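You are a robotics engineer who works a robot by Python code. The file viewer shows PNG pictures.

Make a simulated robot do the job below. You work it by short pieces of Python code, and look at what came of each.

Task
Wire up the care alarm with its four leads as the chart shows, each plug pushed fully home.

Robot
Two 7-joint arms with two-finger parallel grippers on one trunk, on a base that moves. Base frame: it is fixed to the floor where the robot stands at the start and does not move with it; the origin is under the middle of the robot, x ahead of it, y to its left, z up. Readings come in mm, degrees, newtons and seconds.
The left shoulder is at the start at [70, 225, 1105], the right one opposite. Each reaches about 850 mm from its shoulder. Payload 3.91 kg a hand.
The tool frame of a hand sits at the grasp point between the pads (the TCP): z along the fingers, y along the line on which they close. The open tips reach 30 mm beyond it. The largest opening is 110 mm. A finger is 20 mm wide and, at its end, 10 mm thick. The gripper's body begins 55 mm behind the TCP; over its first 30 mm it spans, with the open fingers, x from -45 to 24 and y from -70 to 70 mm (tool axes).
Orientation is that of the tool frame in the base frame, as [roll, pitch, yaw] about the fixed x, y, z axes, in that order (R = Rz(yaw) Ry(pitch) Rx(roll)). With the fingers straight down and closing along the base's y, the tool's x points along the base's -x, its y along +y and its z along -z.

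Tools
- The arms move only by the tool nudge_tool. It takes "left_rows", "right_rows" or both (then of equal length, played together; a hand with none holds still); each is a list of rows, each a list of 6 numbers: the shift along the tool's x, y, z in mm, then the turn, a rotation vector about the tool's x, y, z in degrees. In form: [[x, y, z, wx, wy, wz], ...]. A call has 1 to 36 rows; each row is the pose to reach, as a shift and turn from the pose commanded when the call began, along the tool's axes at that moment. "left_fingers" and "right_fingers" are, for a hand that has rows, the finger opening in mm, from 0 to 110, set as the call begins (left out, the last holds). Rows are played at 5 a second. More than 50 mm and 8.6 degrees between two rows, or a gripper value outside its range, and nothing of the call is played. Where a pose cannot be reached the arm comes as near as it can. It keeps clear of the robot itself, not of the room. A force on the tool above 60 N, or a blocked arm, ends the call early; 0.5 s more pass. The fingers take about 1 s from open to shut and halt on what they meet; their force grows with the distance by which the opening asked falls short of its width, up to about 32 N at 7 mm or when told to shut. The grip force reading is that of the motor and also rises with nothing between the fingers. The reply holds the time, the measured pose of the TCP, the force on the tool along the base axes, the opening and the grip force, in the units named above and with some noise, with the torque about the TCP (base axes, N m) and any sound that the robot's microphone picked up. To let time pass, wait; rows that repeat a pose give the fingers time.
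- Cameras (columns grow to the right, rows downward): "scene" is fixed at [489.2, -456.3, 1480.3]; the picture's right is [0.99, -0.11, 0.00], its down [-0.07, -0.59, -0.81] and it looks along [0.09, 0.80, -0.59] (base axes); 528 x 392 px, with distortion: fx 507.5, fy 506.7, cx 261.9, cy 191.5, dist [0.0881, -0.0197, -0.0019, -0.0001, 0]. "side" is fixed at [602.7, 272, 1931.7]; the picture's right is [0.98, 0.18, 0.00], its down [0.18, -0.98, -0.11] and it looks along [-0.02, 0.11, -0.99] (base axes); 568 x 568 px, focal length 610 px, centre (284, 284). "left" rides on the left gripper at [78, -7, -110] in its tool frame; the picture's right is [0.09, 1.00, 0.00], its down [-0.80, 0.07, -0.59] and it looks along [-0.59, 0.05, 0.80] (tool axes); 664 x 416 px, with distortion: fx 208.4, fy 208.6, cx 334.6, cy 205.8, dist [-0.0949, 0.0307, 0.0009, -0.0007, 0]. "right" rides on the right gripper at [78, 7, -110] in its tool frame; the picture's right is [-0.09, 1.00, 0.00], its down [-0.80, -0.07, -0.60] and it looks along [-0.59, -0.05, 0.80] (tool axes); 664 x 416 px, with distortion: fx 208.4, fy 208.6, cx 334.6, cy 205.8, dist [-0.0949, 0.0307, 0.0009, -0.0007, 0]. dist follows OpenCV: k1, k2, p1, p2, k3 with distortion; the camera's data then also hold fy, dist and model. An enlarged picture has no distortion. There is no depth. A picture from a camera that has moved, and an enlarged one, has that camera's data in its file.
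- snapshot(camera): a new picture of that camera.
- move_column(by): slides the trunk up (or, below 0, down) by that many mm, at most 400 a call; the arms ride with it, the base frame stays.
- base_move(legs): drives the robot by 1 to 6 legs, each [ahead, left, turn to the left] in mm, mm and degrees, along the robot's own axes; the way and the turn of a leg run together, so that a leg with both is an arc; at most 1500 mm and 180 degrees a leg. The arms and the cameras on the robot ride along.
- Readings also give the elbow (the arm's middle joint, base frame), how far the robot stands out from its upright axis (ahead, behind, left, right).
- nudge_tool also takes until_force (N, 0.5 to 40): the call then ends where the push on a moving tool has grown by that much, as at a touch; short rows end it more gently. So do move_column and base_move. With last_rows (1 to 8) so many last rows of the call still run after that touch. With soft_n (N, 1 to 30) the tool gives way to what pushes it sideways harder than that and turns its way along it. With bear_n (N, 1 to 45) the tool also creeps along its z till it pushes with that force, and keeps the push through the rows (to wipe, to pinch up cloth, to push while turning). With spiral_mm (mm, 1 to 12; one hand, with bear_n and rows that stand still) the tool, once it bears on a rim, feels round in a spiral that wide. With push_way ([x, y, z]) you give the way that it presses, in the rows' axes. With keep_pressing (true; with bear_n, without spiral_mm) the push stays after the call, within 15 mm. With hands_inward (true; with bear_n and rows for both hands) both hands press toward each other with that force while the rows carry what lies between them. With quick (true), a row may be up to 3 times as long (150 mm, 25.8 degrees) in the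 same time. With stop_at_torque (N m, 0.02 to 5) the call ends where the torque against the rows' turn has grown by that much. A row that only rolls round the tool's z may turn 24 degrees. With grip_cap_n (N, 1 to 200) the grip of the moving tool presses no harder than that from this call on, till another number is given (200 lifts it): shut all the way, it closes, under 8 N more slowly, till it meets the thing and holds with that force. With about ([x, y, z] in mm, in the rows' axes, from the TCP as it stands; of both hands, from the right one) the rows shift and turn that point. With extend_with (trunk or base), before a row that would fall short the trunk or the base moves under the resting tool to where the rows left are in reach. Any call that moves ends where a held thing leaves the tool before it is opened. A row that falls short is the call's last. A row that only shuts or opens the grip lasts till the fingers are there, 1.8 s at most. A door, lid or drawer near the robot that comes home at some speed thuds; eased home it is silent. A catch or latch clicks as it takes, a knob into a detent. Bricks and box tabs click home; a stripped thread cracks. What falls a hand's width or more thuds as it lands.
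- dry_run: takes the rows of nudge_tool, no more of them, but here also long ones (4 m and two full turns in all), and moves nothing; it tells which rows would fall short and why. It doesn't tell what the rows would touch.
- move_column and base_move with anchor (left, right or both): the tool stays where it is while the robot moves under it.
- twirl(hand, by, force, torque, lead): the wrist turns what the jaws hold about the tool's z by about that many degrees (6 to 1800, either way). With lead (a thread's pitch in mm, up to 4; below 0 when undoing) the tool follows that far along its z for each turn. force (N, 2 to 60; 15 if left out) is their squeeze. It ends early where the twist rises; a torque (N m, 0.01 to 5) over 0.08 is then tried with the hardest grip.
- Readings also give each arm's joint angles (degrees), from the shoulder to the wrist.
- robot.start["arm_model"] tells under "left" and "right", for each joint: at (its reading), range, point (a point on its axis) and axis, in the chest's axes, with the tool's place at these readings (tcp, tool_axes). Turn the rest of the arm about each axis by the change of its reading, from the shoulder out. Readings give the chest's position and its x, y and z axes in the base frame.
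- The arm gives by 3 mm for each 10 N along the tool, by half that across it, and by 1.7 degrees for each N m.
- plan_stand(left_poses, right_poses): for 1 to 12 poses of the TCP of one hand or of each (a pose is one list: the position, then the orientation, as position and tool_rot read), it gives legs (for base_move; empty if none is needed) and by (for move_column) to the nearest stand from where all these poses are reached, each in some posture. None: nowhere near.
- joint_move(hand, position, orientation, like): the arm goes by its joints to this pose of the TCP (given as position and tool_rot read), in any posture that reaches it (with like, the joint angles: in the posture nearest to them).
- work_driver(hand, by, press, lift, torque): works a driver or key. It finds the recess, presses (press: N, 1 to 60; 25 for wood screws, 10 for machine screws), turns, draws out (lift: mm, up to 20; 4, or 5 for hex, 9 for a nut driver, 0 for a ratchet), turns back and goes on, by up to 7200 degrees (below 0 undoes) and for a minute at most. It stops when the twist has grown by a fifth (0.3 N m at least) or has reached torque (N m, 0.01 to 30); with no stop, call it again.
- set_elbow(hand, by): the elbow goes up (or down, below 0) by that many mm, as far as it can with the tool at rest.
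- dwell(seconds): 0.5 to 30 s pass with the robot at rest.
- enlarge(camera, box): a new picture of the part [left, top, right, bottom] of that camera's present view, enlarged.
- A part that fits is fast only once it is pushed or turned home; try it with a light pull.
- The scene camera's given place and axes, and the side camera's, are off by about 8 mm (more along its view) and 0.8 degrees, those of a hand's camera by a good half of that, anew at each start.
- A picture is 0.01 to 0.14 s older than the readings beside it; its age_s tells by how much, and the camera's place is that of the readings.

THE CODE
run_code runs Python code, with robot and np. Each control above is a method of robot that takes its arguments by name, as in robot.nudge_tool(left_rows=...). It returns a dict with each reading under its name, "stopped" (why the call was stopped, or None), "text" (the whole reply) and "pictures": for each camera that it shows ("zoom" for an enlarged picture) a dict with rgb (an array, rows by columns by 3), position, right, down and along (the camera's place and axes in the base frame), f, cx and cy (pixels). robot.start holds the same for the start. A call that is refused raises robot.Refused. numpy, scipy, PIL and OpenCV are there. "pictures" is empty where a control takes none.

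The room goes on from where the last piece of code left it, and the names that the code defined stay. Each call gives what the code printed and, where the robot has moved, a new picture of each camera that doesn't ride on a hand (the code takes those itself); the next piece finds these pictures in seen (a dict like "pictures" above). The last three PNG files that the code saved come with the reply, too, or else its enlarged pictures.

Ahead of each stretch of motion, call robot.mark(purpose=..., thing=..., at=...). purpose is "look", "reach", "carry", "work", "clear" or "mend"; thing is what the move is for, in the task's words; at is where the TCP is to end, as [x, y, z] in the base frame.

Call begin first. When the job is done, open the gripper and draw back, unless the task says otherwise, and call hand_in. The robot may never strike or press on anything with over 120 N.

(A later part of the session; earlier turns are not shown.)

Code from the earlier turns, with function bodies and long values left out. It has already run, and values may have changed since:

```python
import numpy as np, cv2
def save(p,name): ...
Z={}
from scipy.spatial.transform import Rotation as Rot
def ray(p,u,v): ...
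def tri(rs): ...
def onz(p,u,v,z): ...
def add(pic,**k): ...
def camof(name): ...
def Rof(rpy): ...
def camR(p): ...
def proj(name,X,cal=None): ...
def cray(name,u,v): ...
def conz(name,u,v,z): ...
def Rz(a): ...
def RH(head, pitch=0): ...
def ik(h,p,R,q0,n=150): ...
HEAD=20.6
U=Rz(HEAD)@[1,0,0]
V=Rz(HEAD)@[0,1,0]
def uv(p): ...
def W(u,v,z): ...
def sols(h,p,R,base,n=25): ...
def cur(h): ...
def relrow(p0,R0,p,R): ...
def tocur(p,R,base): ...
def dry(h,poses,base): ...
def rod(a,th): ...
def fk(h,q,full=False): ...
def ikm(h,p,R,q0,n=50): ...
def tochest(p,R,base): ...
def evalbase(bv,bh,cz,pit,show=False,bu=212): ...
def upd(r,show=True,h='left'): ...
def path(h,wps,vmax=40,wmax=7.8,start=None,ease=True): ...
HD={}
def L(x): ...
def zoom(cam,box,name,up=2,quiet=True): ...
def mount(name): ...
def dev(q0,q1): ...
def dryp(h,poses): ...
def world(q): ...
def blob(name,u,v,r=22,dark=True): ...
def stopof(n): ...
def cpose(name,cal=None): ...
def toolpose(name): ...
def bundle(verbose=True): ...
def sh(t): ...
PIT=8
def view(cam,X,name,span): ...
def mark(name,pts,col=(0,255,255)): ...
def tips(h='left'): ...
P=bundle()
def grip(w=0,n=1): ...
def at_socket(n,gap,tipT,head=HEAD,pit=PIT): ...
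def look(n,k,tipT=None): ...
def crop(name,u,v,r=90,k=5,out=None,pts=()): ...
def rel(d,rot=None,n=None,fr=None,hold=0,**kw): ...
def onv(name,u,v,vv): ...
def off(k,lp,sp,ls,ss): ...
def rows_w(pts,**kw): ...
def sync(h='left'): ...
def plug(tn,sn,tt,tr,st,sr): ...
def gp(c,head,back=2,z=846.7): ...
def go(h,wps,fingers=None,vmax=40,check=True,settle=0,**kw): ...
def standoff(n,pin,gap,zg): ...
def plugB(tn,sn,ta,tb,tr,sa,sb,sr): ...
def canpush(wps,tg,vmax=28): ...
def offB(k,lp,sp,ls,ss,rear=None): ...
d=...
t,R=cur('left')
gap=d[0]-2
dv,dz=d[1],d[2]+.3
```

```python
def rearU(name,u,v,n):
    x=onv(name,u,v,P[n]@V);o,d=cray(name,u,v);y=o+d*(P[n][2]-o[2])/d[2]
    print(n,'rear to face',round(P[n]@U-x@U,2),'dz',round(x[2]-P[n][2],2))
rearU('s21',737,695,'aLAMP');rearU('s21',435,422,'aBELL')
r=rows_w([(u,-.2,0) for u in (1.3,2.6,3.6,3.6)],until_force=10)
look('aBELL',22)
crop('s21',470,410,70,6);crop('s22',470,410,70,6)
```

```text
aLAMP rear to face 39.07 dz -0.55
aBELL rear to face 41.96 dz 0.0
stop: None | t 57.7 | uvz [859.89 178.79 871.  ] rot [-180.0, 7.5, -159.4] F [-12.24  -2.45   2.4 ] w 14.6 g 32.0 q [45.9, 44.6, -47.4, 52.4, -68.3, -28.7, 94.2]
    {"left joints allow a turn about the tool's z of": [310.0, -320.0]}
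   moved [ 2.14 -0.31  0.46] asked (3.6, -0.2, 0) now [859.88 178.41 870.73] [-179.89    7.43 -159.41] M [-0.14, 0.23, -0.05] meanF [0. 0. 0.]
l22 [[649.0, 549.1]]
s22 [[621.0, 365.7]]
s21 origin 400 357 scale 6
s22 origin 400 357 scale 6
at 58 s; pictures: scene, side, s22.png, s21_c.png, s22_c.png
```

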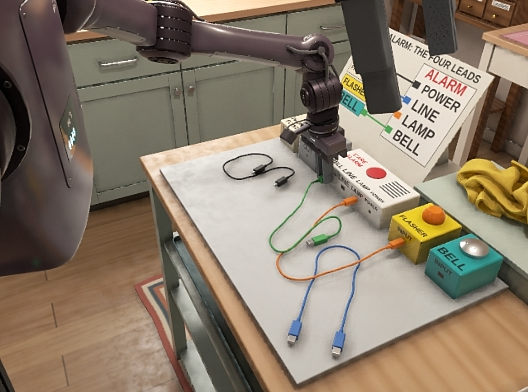

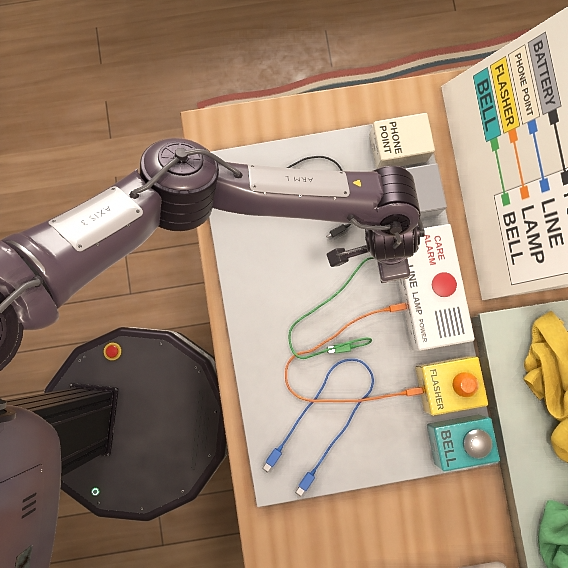

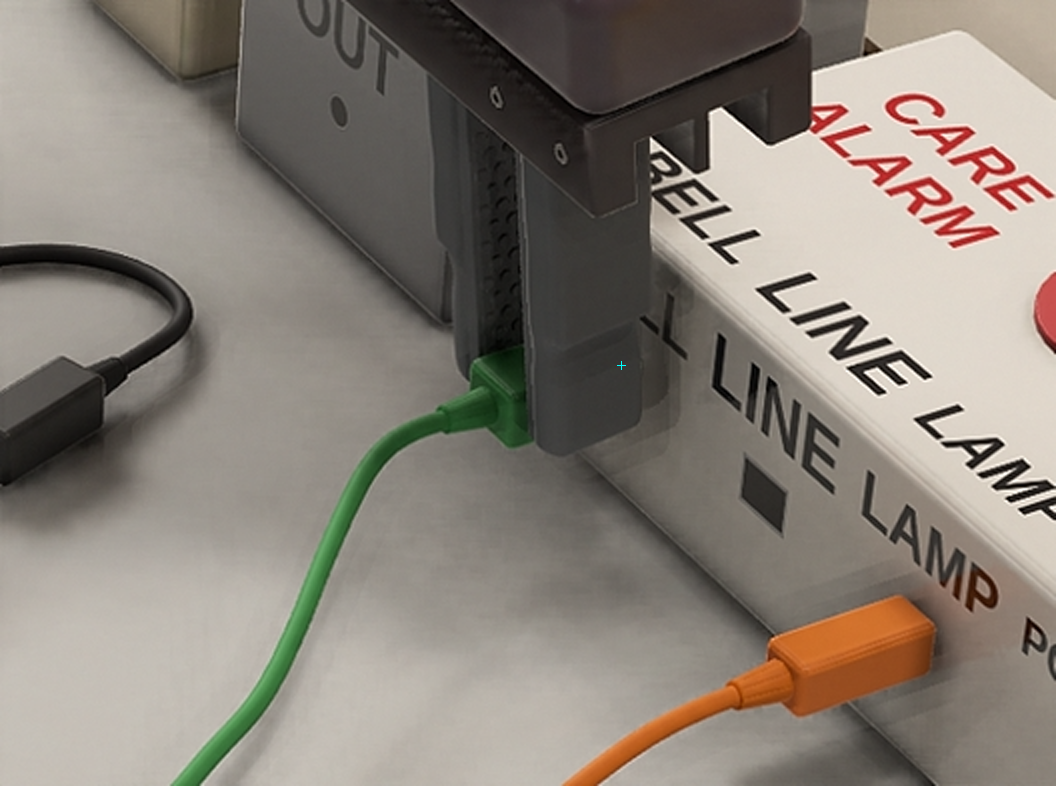

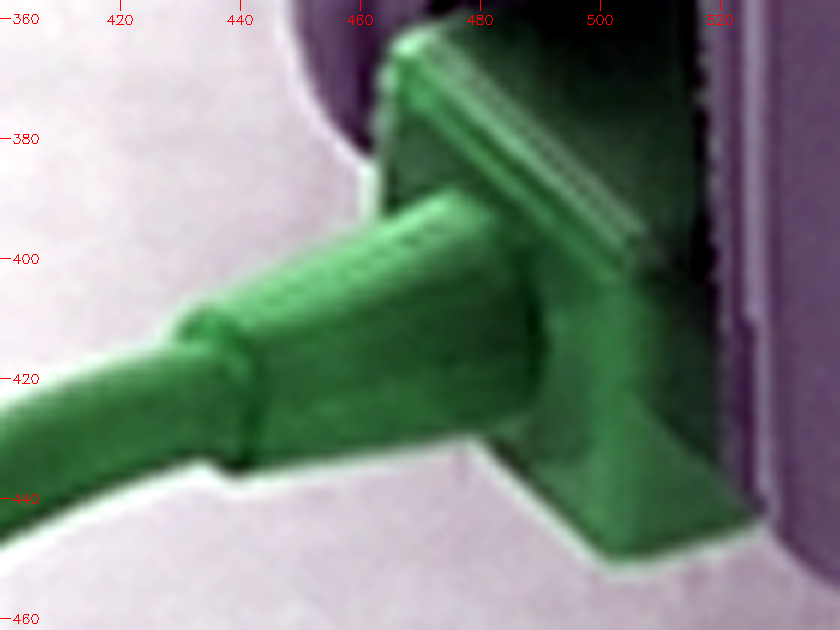

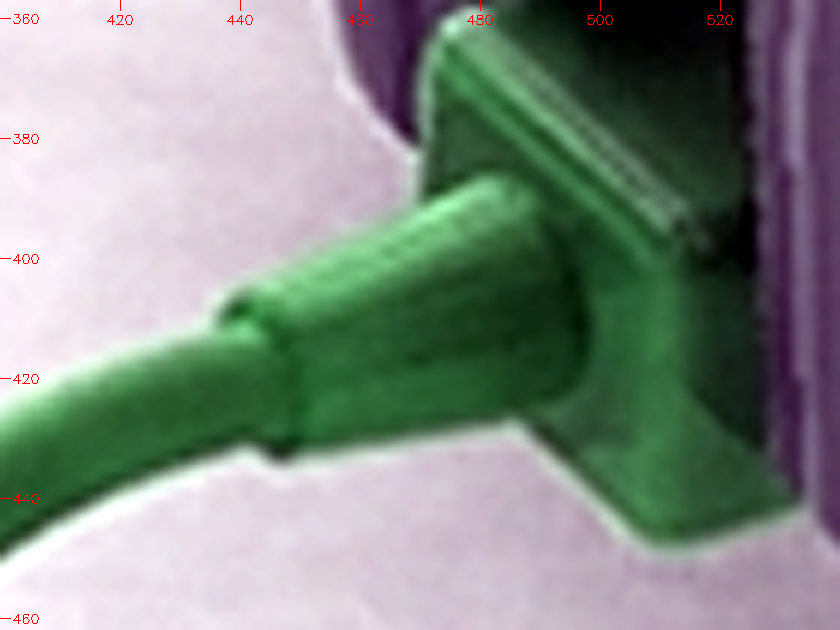

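```python
def shift(a,b,u,v,r=28):
    A=Z[a]['im'][v-r:v+r,u-r:u+r].astype(np.float32);B=Z[b]['im'][v-r-25:v+r+25,u-r-25:u+r+25].astype(np.float32)
    m=cv2.matchTemplate(B,A,cv2.TM_CCOEFF_NORMED);y,x=np.unravel_index(m.argmax(),m.shape)
    f=lambda a,b,c:(a-c)/(2*(a-2*b+c))
    return round(float(x-25+f(*m[y,x-1:x+2])),2),round(float(y-25+f(*m[y-1:y+2,x])),2),round(float(m.max()),2)
r=rows_w([(u,-.2,0) for u in (1.2,2.2,2.2)],until_force=8)
look('aBELL',23);print('shift',shift('s21','s22',475,412),shift('s22','s23',482,410))
rearU('s23',442.5,419.5,'aBELL');rearU('s9',436,431,'FL');rearU('s15',437,428,'aLAMP')
view('scene',P['FL']-20*U,'s23f',60)
```

```text
stop: None | t 58.6 | uvz [860.07 178.72 871.1 ] rot [-179.9, 7.1, -159.6] F [-16.02  -1.99   4.7 ] w 14.6 g 32.2 q [46.5, 44.1, -47.6, 51.2, -68.5, -28.7, 93.7]
    {"left joints allow a turn about the tool's z of": [310.0, -320.0]}
   moved [0.07 0.46 0.4 ] asked (2.2, -0.2, 0) now [859.94 178.87 871.13] [-179.96    7.15 -159.58] M [-0.21, 0.33, 0.0] meanF [0. 0. 0.]
l23 [[645.9, 549.4]]
s23 [[621.0, 365.7]]
shift (7.11, -2.73, 0.99) (0.3, -0.97, 0.99)
aBELL rear to face 40.3 dz 0.06
FL rear to face 39.77 dz -0.8
aLAMP rear to face 39.77 dz -0.23
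at 59 s; pictures: scene, side, l23.png, s23.png, s23f.png
```

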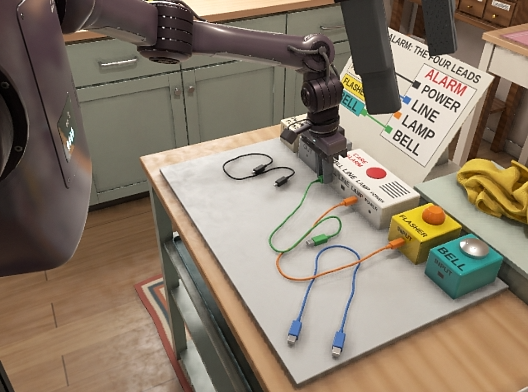

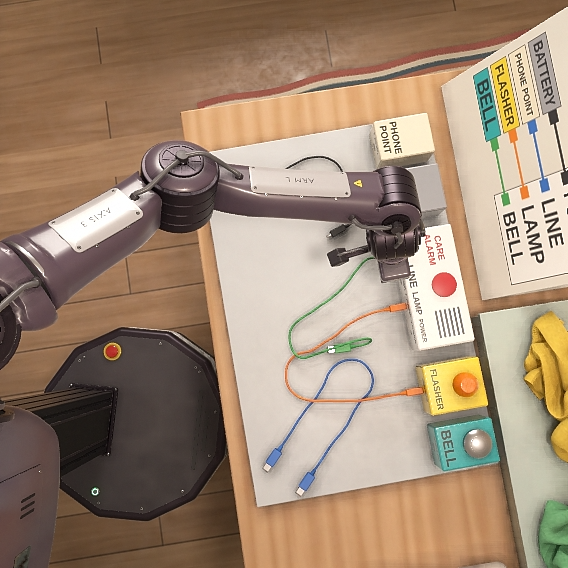

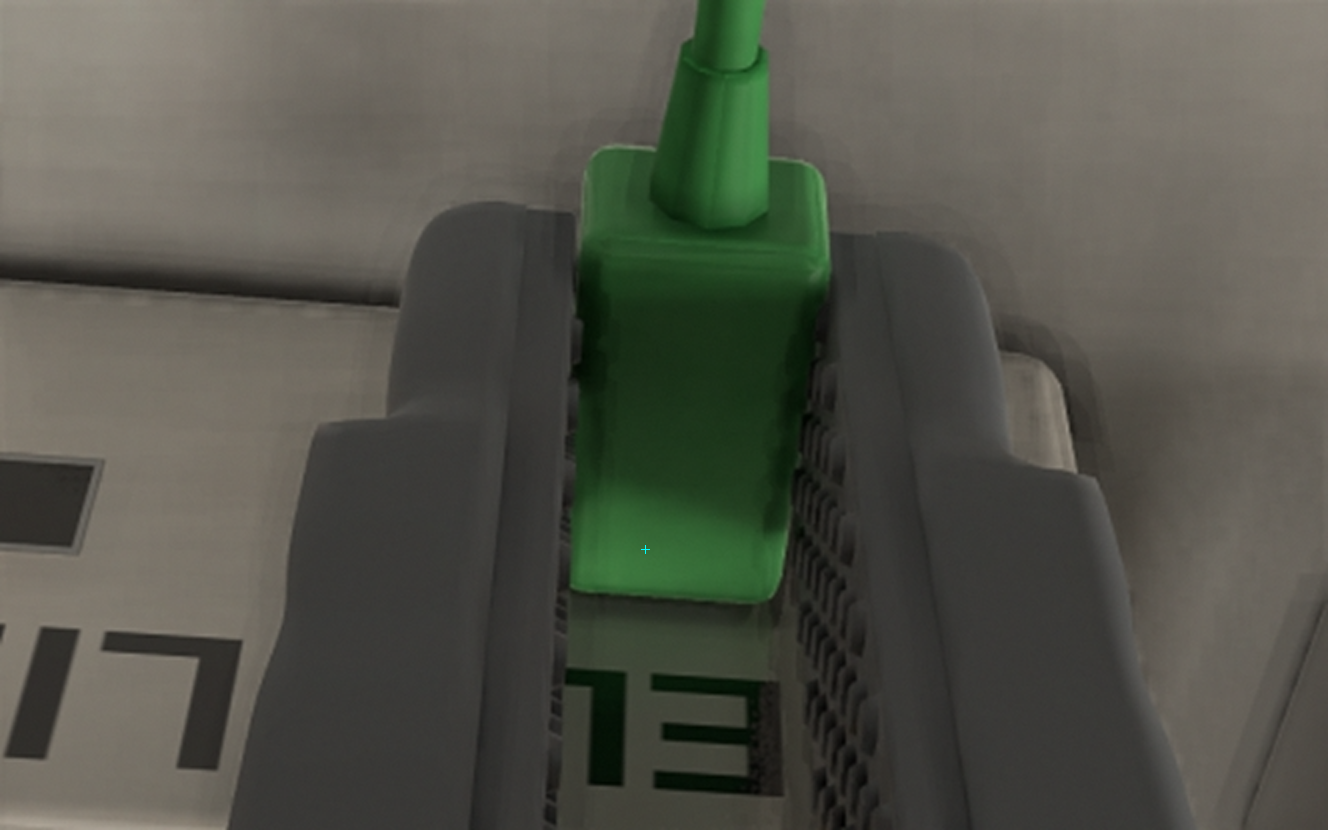

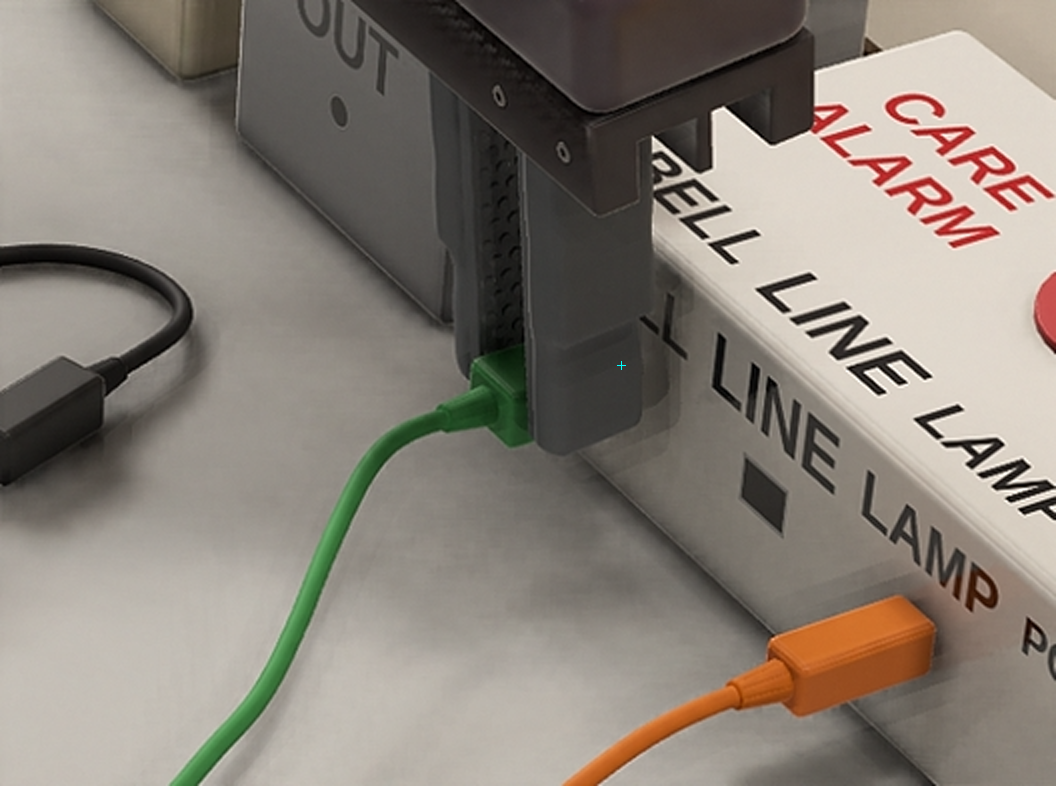

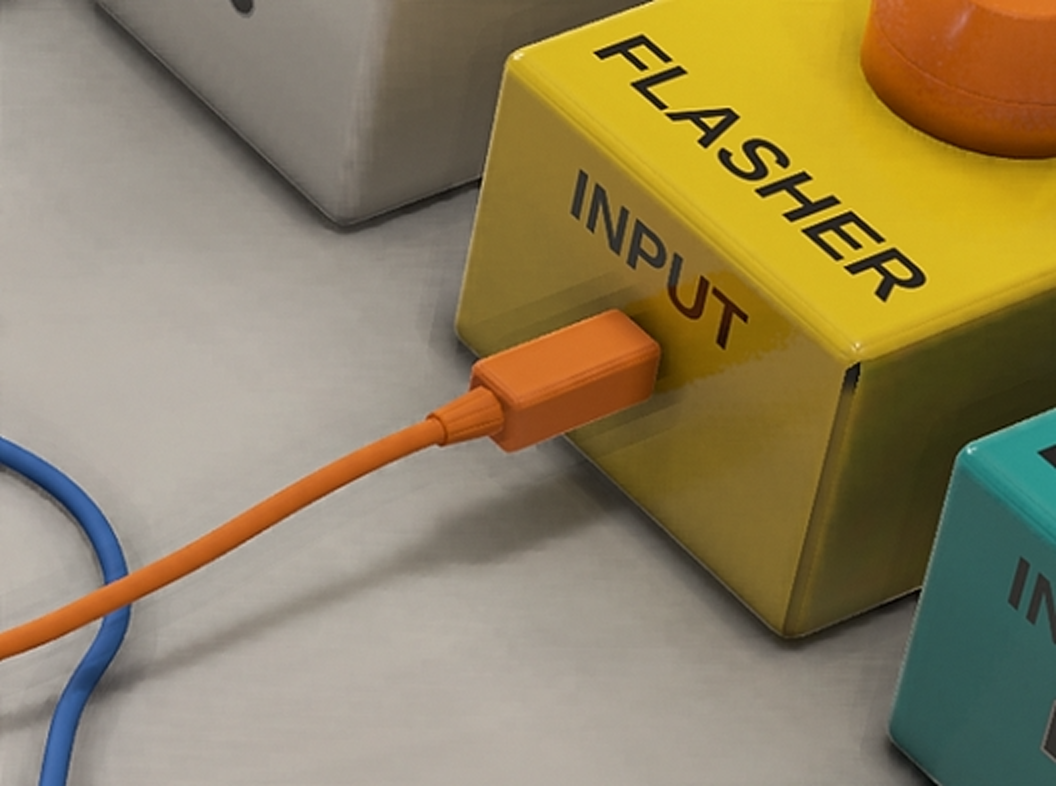

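```python
r=rows_w([(-4,0,0),(-7.5,0,0),(-9.2,0,0),(-9.2,0,0),(-9.2,0,0)])
view('scene',P['aBELL']-20*U,'s24',90);print('shift',shift('s23','s24',482,410))
view('side',W(745,35,818),'t25',170);view('scene',W(745,35,820),'s25',160)
```

```text
stop: None | t 59.6 | uvz [859.37 178.55 870.6 ] rot [-180.0, 8.4, -159.3] F [ 1.75 -1.3   0.  ] w 14.6 g 32.2 q [44.3, 46.0, -46.9, 55.8, -67.5, -29.1, 95.7]
    {'left_mean force': [0.97, 0.18, 0.19], 'right_mean force': [0.14, 0.21, -0.1], "left joints allow a turn about the tool's z of": [310.0, -320.0]}
   moved [-0.28 -1.02 -0.51] asked (-9.2, 0, 0) now [859.66 177.86 870.62] [-179.97    8.36 -159.24] M [0.05, -0.02, -0.01] meanF [ 0.97 -0.17  0.19]
shift (0.09, 4.17, 0.99)
at 60 s; pictures: scene, side, s24.png, t25.png, s25.png
```

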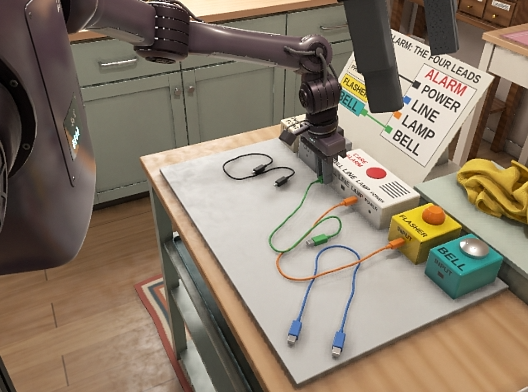

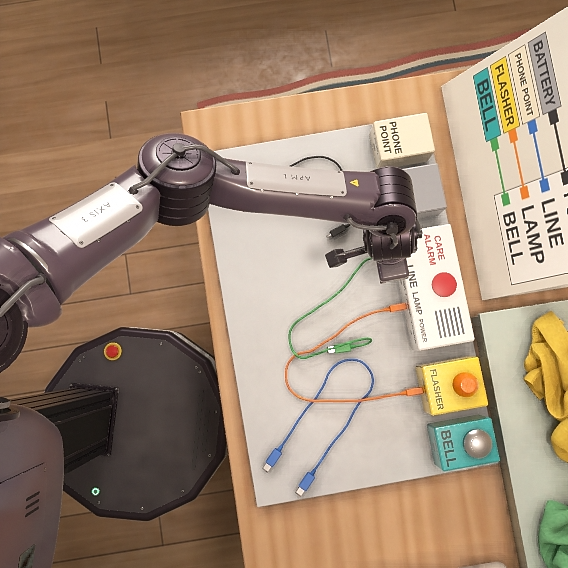

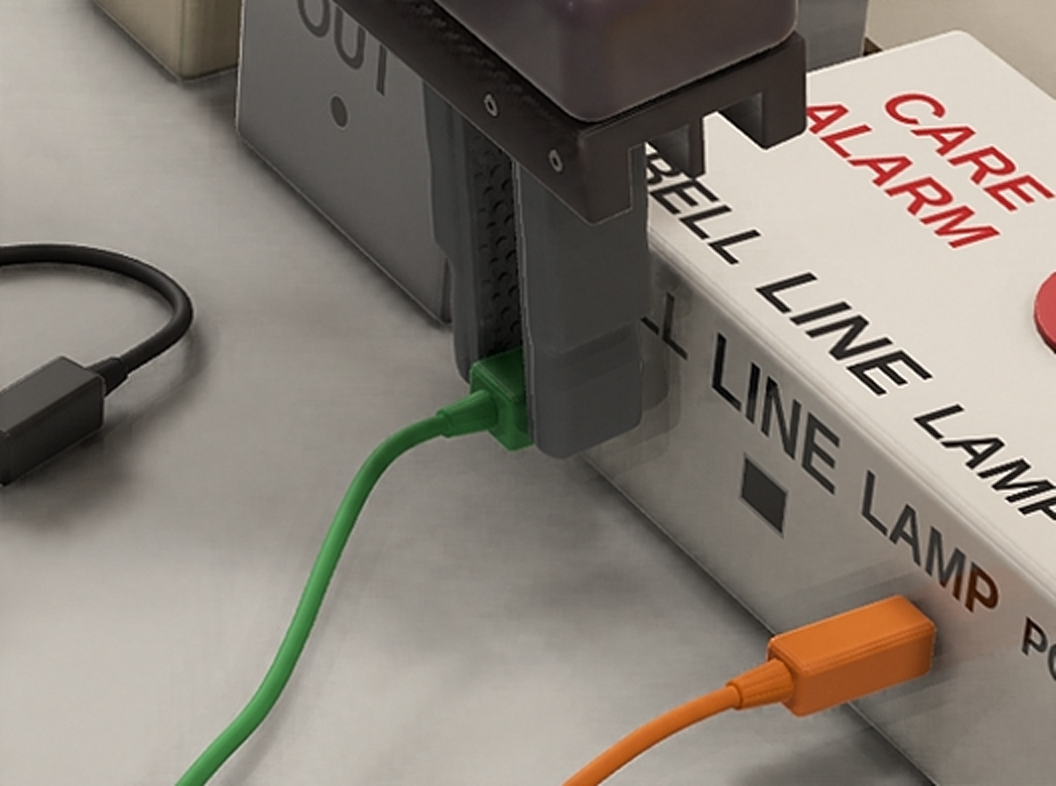

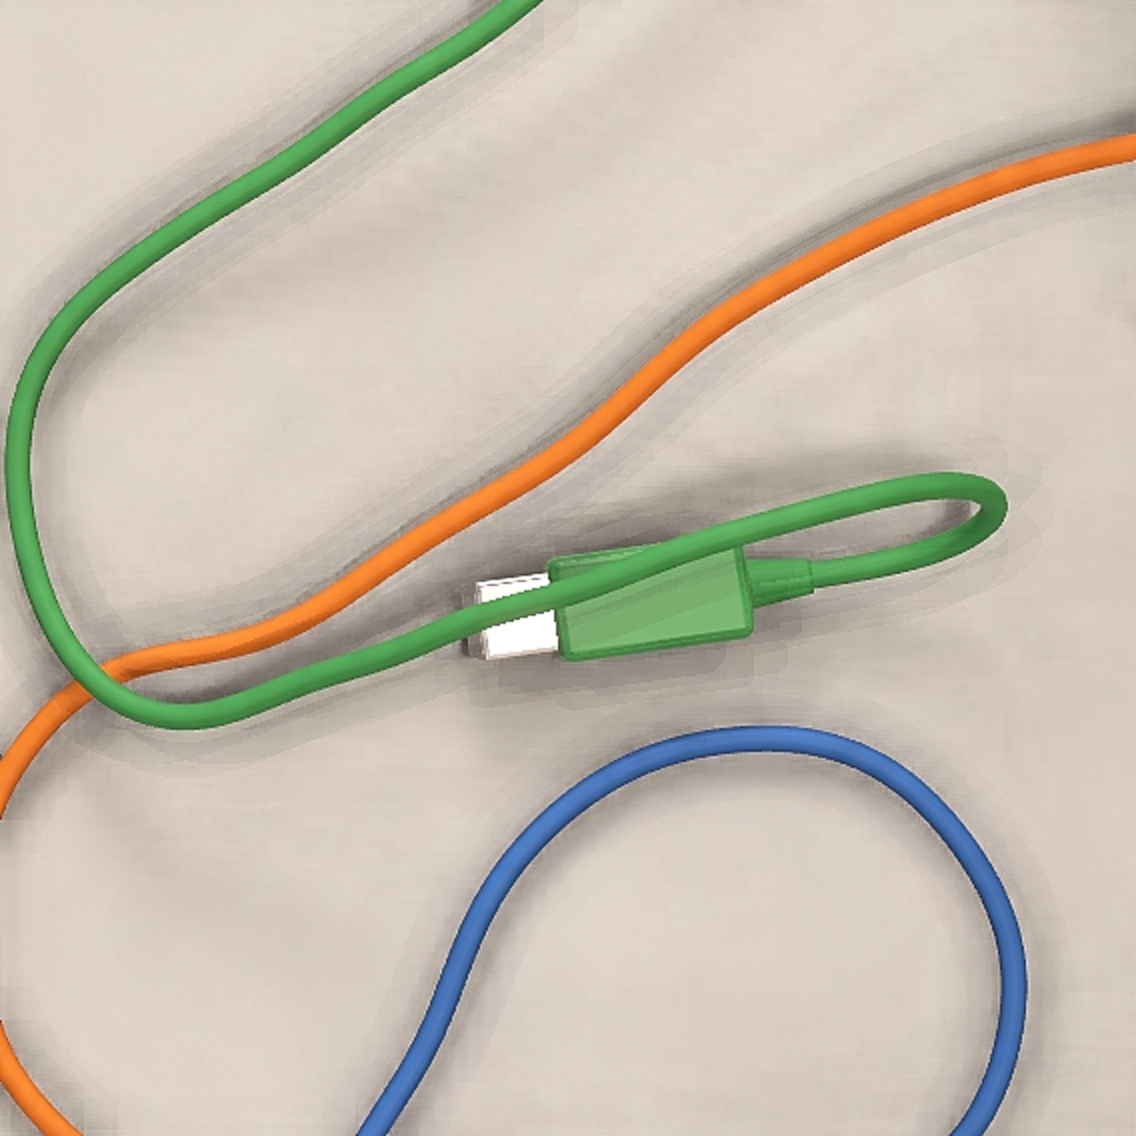

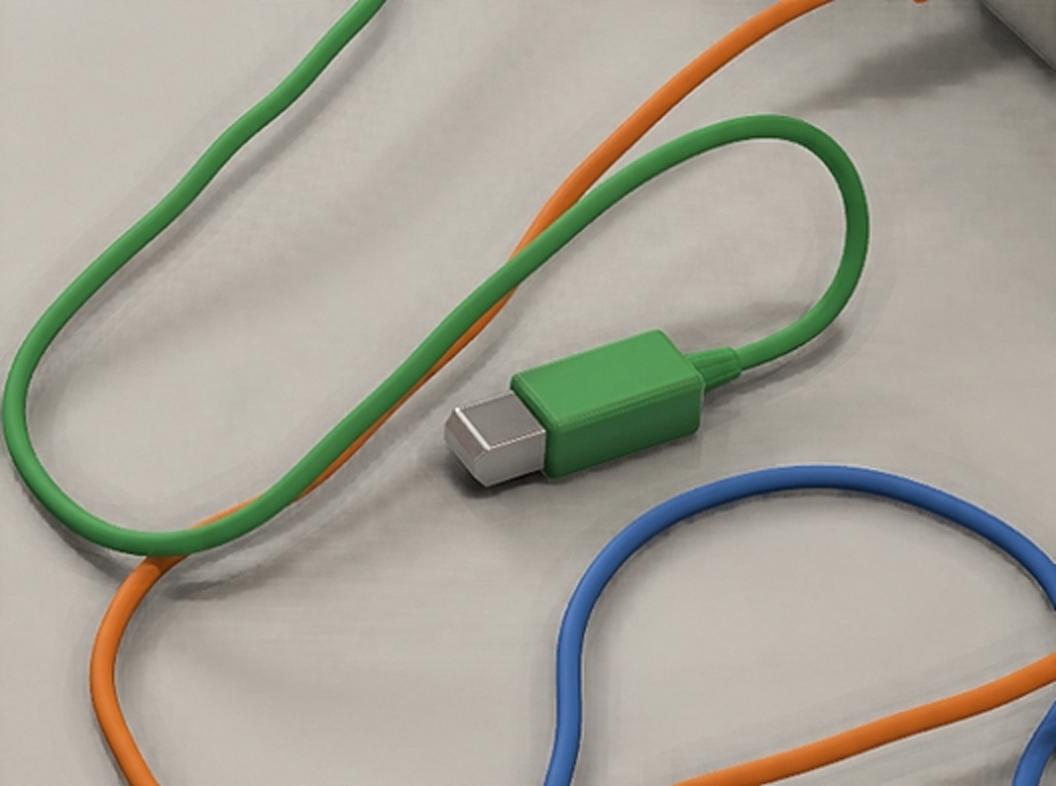

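```python
c,hd=plugB('t25','s25',(479,584),(486,658),(812,576),(457,409),(488,447),(737,361));print(uv(c),hd)
def on_curve(tn,tp,sn,poly):
    poly=np.array(poly,float);pp=np.concatenate([np.linspace(poly[i],poly[i+1],30) for i in range(len(poly)-1)])
    best=min((np.linalg.norm(pp-proj(sn,conz(tn,*tp,z)),axis=1).min(),z) for z in np.arange(810,880,.5));return conz(tn,*tp,best[1])
poly=[(170,543),(240,520),(300,475),(400,385),(500,288),(600,198),(660,158),(720,133),(780,127),(830,150)]
Rp=Rz(hd)
for tp in [(200,716),(300,688),(400,652),(480,620),(550,595),(650,565),(745,535),(850,503),(930,487)]:
    x=on_curve('t25',tp,'s25',poly);print(tp,'ahead,left,height',Rp.T@(x-c)+[0,0,7.5])
for tp in [(400,570),(500,490),(600,420)]: print('orange',Rp.T@(conz('t25',*tp,814)-c))
for tp in [(560,815),(650,757),(760,738)]: print('blue',Rp.T@(conz('t25',*tp,813)-c))
```

```text
a [730.98  34.6  822.26] b [730.    23.42 823.07] rear [781.53  26.76 819.03] [0.1 0.1 0.  0.  0.2 0.2] len 51.09247531264228
[756.55  27.86 818.5 ] -161.9218283794067
(200, 716) ahead,left,height [70.58  8.48 18.5 ]
(300, 688) ahead,left,height [55.33  6.21 24.5 ]
(400, 652) ahead,left,height [40.1   2.79 31.  ]
(480, 620) ahead,left,height [27.96 -0.39 36.  ]
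(550, 595) ahead,left,height [17.54 -2.72 41.  ]
(650, 565) ahead,left,height [ 2.91 -5.18 48.  ]
(745, 535) ahead,left,height [-11.16  -7.7   51.5 ]
(850, 503) ahead,left,height [-27.29 -10.31  49.5 ]
(930, 487) ahead,left,height [-39.95 -11.08  44.  ]
orange [36.89 -9.21 -4.5 ]
orange [ 20.05 -19.27  -4.5 ]
orange [  3.39 -27.84  -4.5 ]
blue [17.77 30.8  -5.5 ]
blue [ 2.94 23.91 -5.5 ]
blue [-14.1   23.26  -5.5 ]
at 60 s; pictures: none, as the robot has not moved
```

```python
g=gp(c,hd,z=847);t,R=cur('left');HD['left']=HEAD
lf=Rz(hd)@[0,1,0]
wps=[(t+[0,0,32]-5*U,HEAD-3,PIT),(W(800,110,915),-45,PIT),(g+lf*36+[0,0,70],hd+14,PIT),(g+lf*37+[0,0,30],hd,PIT),(g+lf*24+[0,0,19],hd,PIT),(g+[0,0,19],hd,PIT)]
rows,out=path('left',wps,35);print(len(rows),robot.dry_run(left_rows=rows)['text'])
print(np.round([np.r_[uv(o[:3]),o[3]] for o in out[-10:]]))
tg=standoff('BELL',12.6,5,846)
seq=[(p,RH(a,b)) for p,a,b in wps]+[(g,RH(hd,PIT)),(g+[0,0,25],RH(hd+5,PIT)),(W(760,-70,890),RH(-70,PIT)),(tg-40*U,RH(HEAD,PIT)),(tg+25*U,RH(HEAD,PIT))]
print(dryp('left',seq))
```

```text
27 left hand would fall short: row 25 (row 25: joint 5, 7 at its end (1 is at the shoulder); short by 10.0 mm and 138.0 degrees; another posture of the arm reaches the last pose; with extend_with the robot looks for a place from which the rows are in reach)
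[[ 769.   19.  917. -110.]
 [ 766.   10.  917. -118.]
 [ 764.    3.  917. -126.]
 [ 762.   -3.  917. -133.]
 [ 761.   -7.  917. -141.]
 [ 760.   -8.  917. -149.]
 [ 760.   -9.  902. -157.]
 [ 761.   -7.  872. -162.]
 [ 762.   17.  866. -162.]
 [ 762.   28.  866. -162.]]
left hand would fall short: row 4, 5, 6, 7, 8 (row 4: joint 5, 7 at its end (1 is at the shoulder); short by 15.0 mm and 142.0 degrees; another posture of the arm reaches the last pose; with extend_with the robot looks for a place from which the rows are in reach)
at 60 s; pictures: scene, side
```

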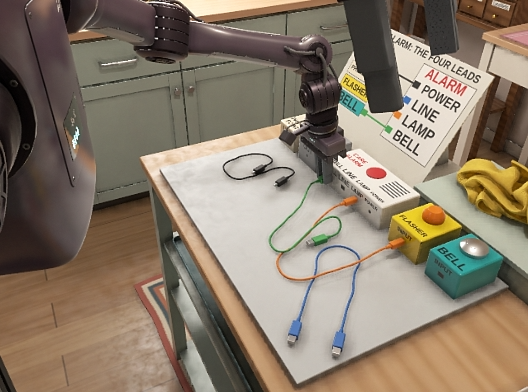

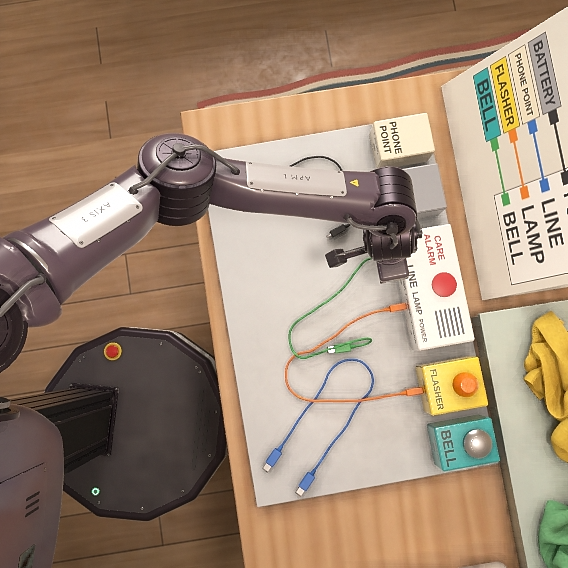

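```python
def unwrap(rows):
    out=[];prev=np.zeros(3)
    for r_ in rows:
        v=np.array(r_[3:]);n=np.linalg.norm(v)
        if n>1e-6:
            w=v*(1-360/n)
            if np.linalg.norm(w-prev)<np.linalg.norm(v-prev): v=w
        prev=v;out.append(list(r_[:3])+list(map(float,v)))
    return out
_path=path
def path(*a,**k):
    rows,out=_path(*a,**k);return unwrap(rows),out
def dryp(h,poses):
    p0,R0=cur(h)
    return robot.dry_run(**{h+'_rows':unwrap([relrow(p0,R0,p,R) for p,R in poses])})['text']
rows,out=path('left',wps,35);print(len(rows),robot.dry_run(left_rows=rows)['text'])
print(np.round(rows[-6:]))
print(dryp('left',seq))
```

```text
27 every row is in reach
[[  92. -184.  -60.   23.    0.  160.]
 [  92. -186.  -60.   24.    0.  168.]
 [  94. -187.  -46.   25.    0.  176.]
 [  98. -184.  -16.   26.    0.  181.]
 [  98. -160.  -10.   26.    0.  181.]
 [  98. -150.  -10.   26.    0.  181.]]
every row is in reach
at 60 s; pictures: scene, side
```

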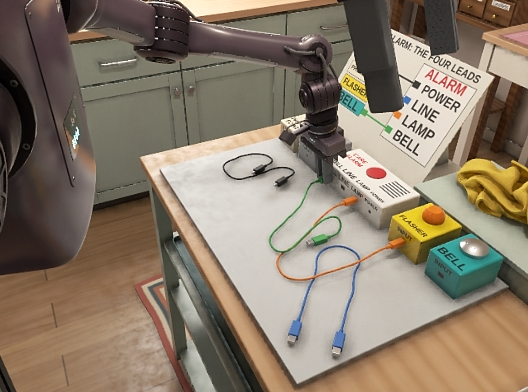

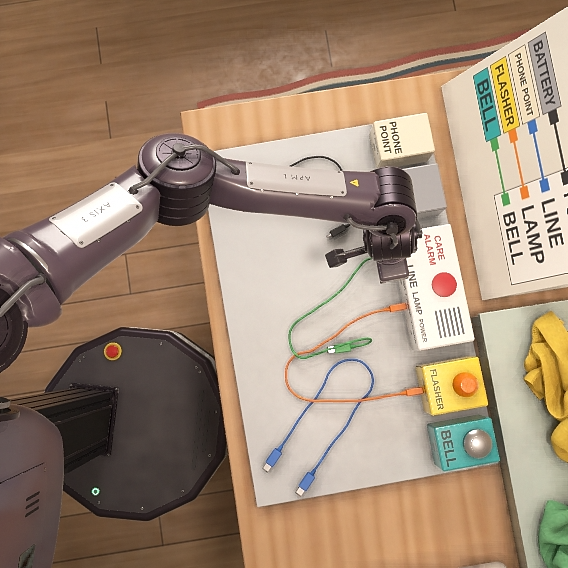

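```python
def go2(wps,tail=(),fingers=None,vmax=35,settle=0,dry=False,**kw):
    p0,R0=cur('left');rows,out=path('left',wps,vmax)
    if tail: rows=rows[:-1] if np.linalg.norm(np.array(rows[-1])-rows[-2])<6 else rows
    rows=unwrap(rows+[relrow(p0,R0,p,RH(a,PIT)) for p,a in tail]);rows+=[rows[-1]]*settle
    d=robot.dry_run(left_rows=rows)['text']
    if 'every row' not in d or len(rows)>36: print('NOT RUN',len(rows),d);return None
    if dry: print(len(rows),d);return True
    a={'left_rows':rows}
    if fingers is not None: a['left_fingers']=fingers
    r=robot.nudge_tool(**a,**kw);HD['left']=tail[-1][1] if tail else out[-1][3]
    upd(r);t,R=sync();print('   at',uv(t),'aim',uv(tail[-1][0] if tail else out[-1][:3]));return r
wps=[(t+[0,0,32]-5*U,HEAD-3,PIT),(W(800,110,915),-45,PIT),(g+lf*36+[0,0,68],hd+12,PIT),(g+lf*37+[0,0,27],hd,PIT)]
tail=[(g+lf*a+[0,0,z],hd) for a,z in [(30,20),(19,19),(8,19),(1,19),(0,19)]]
if go2(wps,tail,dry=True):
    robot.mark(purpose='clear',thing="green plug in the alarm's BELL socket",at=L(t+[0,0,32]))
    grip(28);sync()
    robot.mark(purpose='reach',thing='green lead, bell-end plug',at=L(g))
    r=go2(wps,tail)
    view('left',c+Rz(hd)@[5,0,0],'l26',130);view('scene',c+[0,0,10],'s26',140)
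```

```text
31 every row is in reach
stop: None | t 61.2 | uvz [858.28 176.51 871.6 ] rot [-179.9, 8.3, -159.2] F [ 0.34 -0.23  0.4 ] w 27.7 g 0.1 q [44.2, 46.0, -46.8, 55.9, -67.6, -29.0, 95.8]
    {'left_mean force': [0.42, 0.23, 0.05], 'right_mean force': [0.0, -0.06, 0.04], "left joints allow a turn about the tool's z of": [310.0, -320.0]}
stop: None | t 67.6 | uvz [759.84  26.87 865.5 ] rot [-179.8, 8.0, 17.8] F [0.02 0.63 0.1 ] w 27.6 g 0.1 q [75.8, 34.7, -109.1, 68.4, -65.9, 4.4, -42.0]
    {"left joints allow a turn about the tool's z of": [150.0, -230.0]}
   at [760.03  26.81 865.87] aim [762.03  27.62 866.  ]
at 68 s; pictures: scene, side, l26.png, s26.png
```

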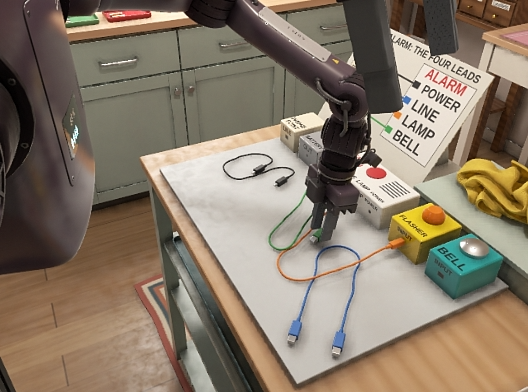

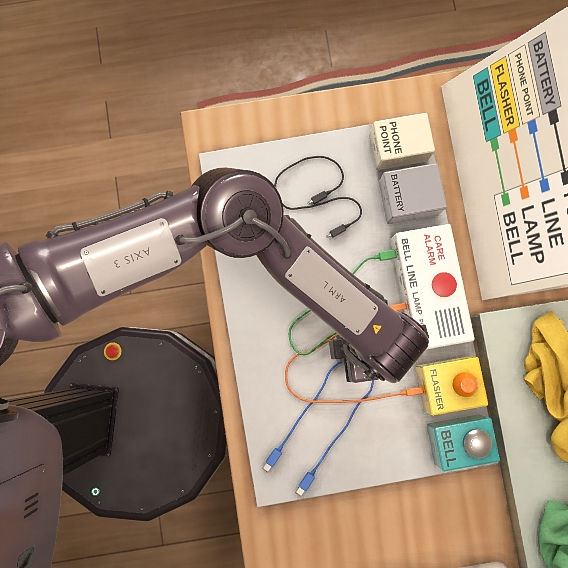

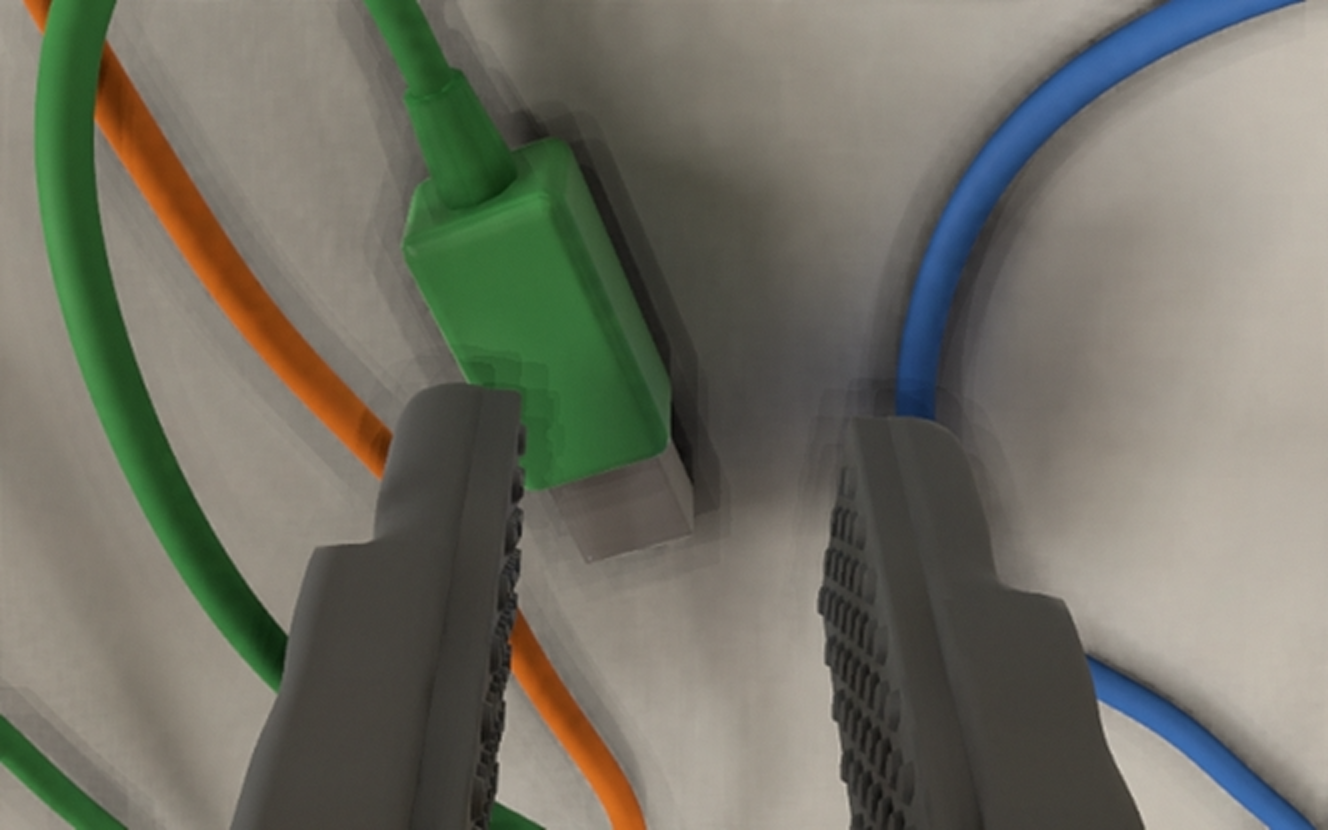

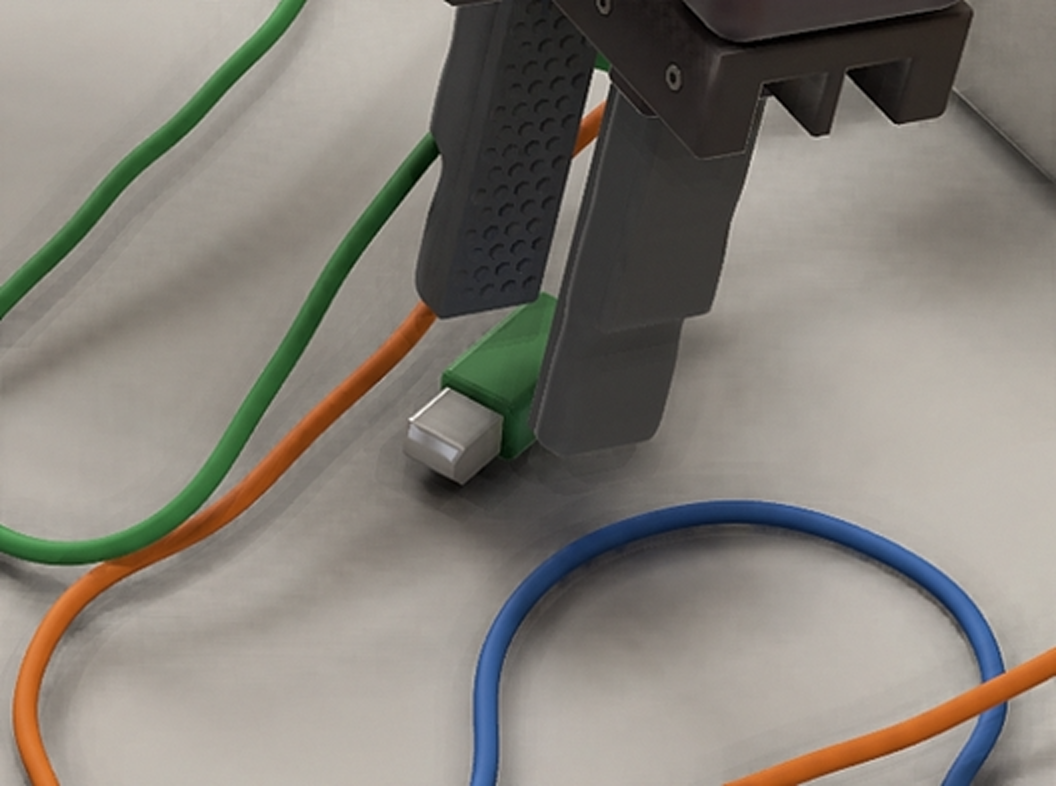

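```python
a,e=tri([cray('l26',588,562),cray('s26',409,423)]);b,e2=tri([cray('l26',673,540),cray('s26',458,450)]);print(uv(a),uv(b),e,e2)
a=conz('l26',588,562,823);b=conz('l26',673,540,823);rr=conz('l26',433,85,819.2)
d=(a+b)/2-rr;d[2]=0;print(np.linalg.norm(d));d/=np.linalg.norm(d);c2=rr+25*d;hd2=np.degrees(np.arctan2(d[1],d[0]))
t,R=cur('left');print(uv(c2),hd2,'plug from finger centre',Rz(hd).T@(c2-(t+R[:,2]*25)))
Rp=Rz(hd2)
for p in [(330,400),(250,310),(170,200)]: print('orange',Rp.T@(conz('l26',*p,815)-c2))
for p in [(915,400),(940,270)]: print('blue',Rp.T@(conz('l26',*p,813)-c2))
```

```text
[737.95  35.29 823.73] [741.56  26.31 823.68] [0.012103977363129447, 0.012103977363325275] [0.41810542274185325, 0.41810542274188867]
50.98529839037103
[763.24  40.36 819.2 ] -138.1842631252596 plug from finger centre [ -6.11 -13.59 -21.92]
orange [  3.8  -24.72  -4.2 ]
orange [ -8.17 -27.5   -4.2 ]
orange [-21.06 -29.04  -4.2 ]
blue [24.12 31.4  -6.2 ]
blue [10.31 37.16 -6.2 ]
at 68 s; pictures: none, as the robot has not moved
```

```python
poly=[(130,548),(200,490),(240,425),(270,370),(310,310),(350,250),(390,195),(430,145),(470,105),(520,75),(600,62)]
for tp in [(280,668),(240,620),(200,565),(150,480),(110,390),(75,260),(65,130)]:
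    x=on_curve('l26',tp,'s26',poly);print(tp,Rp.T@(x-c2)+[0,0,8])
for q in [(-10,-30,0),(10,-30,0),(-10,-24,30),(10,-24,30)]: print('finger',Rp.T@(t+R@q-c2)+[0,0,8])
```

```text
(280, 668) [  2.3  -21.85  46.8 ]
(240, 620) [ -9.26 -17.84  54.8 ]
(200, 565) [-13.34 -19.55  52.3 ]
(150, 480) [ -7.82 -32.77  28.8 ]
(110, 390) [ -8.28 -41.14  11.3 ]
(75, 260) [-35.96 -18.44  45.3 ]
(65, 130) [-43.4  -15.62  41.8 ]
finger [  4.77 -19.96  56.16]
finger [-13.33 -11.92  53.37]
finger [ 11.   -16.27  26.44]
finger [-7.1  -8.23 23.64]
at 68 s; pictures: none, as the robot has not moved
```

```python
hd=hd2;c=c2.copy();c[2]=818.5;Rp=Rz(hd);wv=25
def pose_f(ahead,left,z,phi,head):
    # the arch-side fingertip's inner face at (ahead,left) of the plug; top of the hand leaning phi to the left
    R=Rz(head)@Rot.from_euler('x',-phi,degrees=True).as_matrix()@Rz(-head)@RH(head,PIT)
    F=c+Rp@[ahead,left,0];F[2]=z
    return F-R@[0,-wv/2,30],R
t,R=cur('left');F0=Rp.T@(t+R@[0,-wv/2,30]-c);h0=-162.2;print(F0)
seq=[]
for f in (.25,.5,.75,1): seq.append(pose_f(F0[0]+(-1.3-F0[0])*f,F0[1]+(-11.3-F0[1])*f**1.5,836-2*f,12*f,h0+(hd-h0)*f))
seq+=[pose_f(-1.3,-11.3,z,phi,hd) for z,phi in [(829,12),(824.3,12),(821.5,8),(819,4),(817.4,0)]]
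for p,R_ in seq: print(uv(p),Rp.T@R_[:,2],'lowest',min((p+R_@[a,b,30])[2] for a in(-10,10) for b in(-22.5,22.5)).round(1))
rows=unwrap([relrow(t,R,p,R_) for p,R_ in seq]);d=robot.dry_run(left_rows=rows)['text'];print(d)
if 'every row' in d:
    robot.mark(purpose='reach',thing='green lead, bell-end plug',at=L(seq[-1][0]))
    r=upd(robot.nudge_tool(left_rows=rows,left_fingers=wv,until_force=4));sync();HD['left']=hd
    view('left',c+Rz(hd)@[5,0,0],'l27',110);view('scene',c+[0,0,10],'s27',140)
```

```text
[ 6.62 -1.74 17.7 ]
[762.81  27.64 864.51] [ 0.12 -0.09 -0.99] lowest 832.3
[765.52  29.5  863.24] [ 0.11 -0.13 -0.98] lowest 830.0
[768.22  32.22 861.89] [ 0.12 -0.17 -0.98] lowest 827.7
[770.92  35.72 860.46] [ 0.14 -0.21 -0.97] lowest 825.4
[770.92  35.72 855.46] [ 0.14 -0.21 -0.97] lowest 820.4
[770.92  35.72 850.76] [ 0.14 -0.21 -0.97] lowest 815.7
[770.23  37.48 849.18] [ 0.14 -0.14 -0.98] lowest 815.3
[769.52  39.32 847.76] [ 0.14 -0.07 -0.99] lowest 815.2
[768.78  41.23 847.11] [ 0.14 -0.   -0.99] lowest 816.0
every row is in reach
stop: stopped in row 9 (left hand): the force on the tool changed by as much as was asked; the commanded pose now lies on the row's line, as far along as the tool got | t 70.4 | uvz [769.33  41.9  847.1 ] rot [-178.4, 8.0, 42.1] F [1.94 0.34 2.  ] w 24.8 g 0.1 q [73.3, 35.2, -108.6, 64.0, -63.1, 6.2, -22.4]
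    {"left joints allow a turn about the tool's z of": [170.0, -210.0], 'stopped in row 9 (left hand)': "the force on the tool changed by as much as was asked; the commanded pose now lies on the row's line, as far along as the tool got"}
at 70 s; pictures: scene, side, l27.png, s27.png
```

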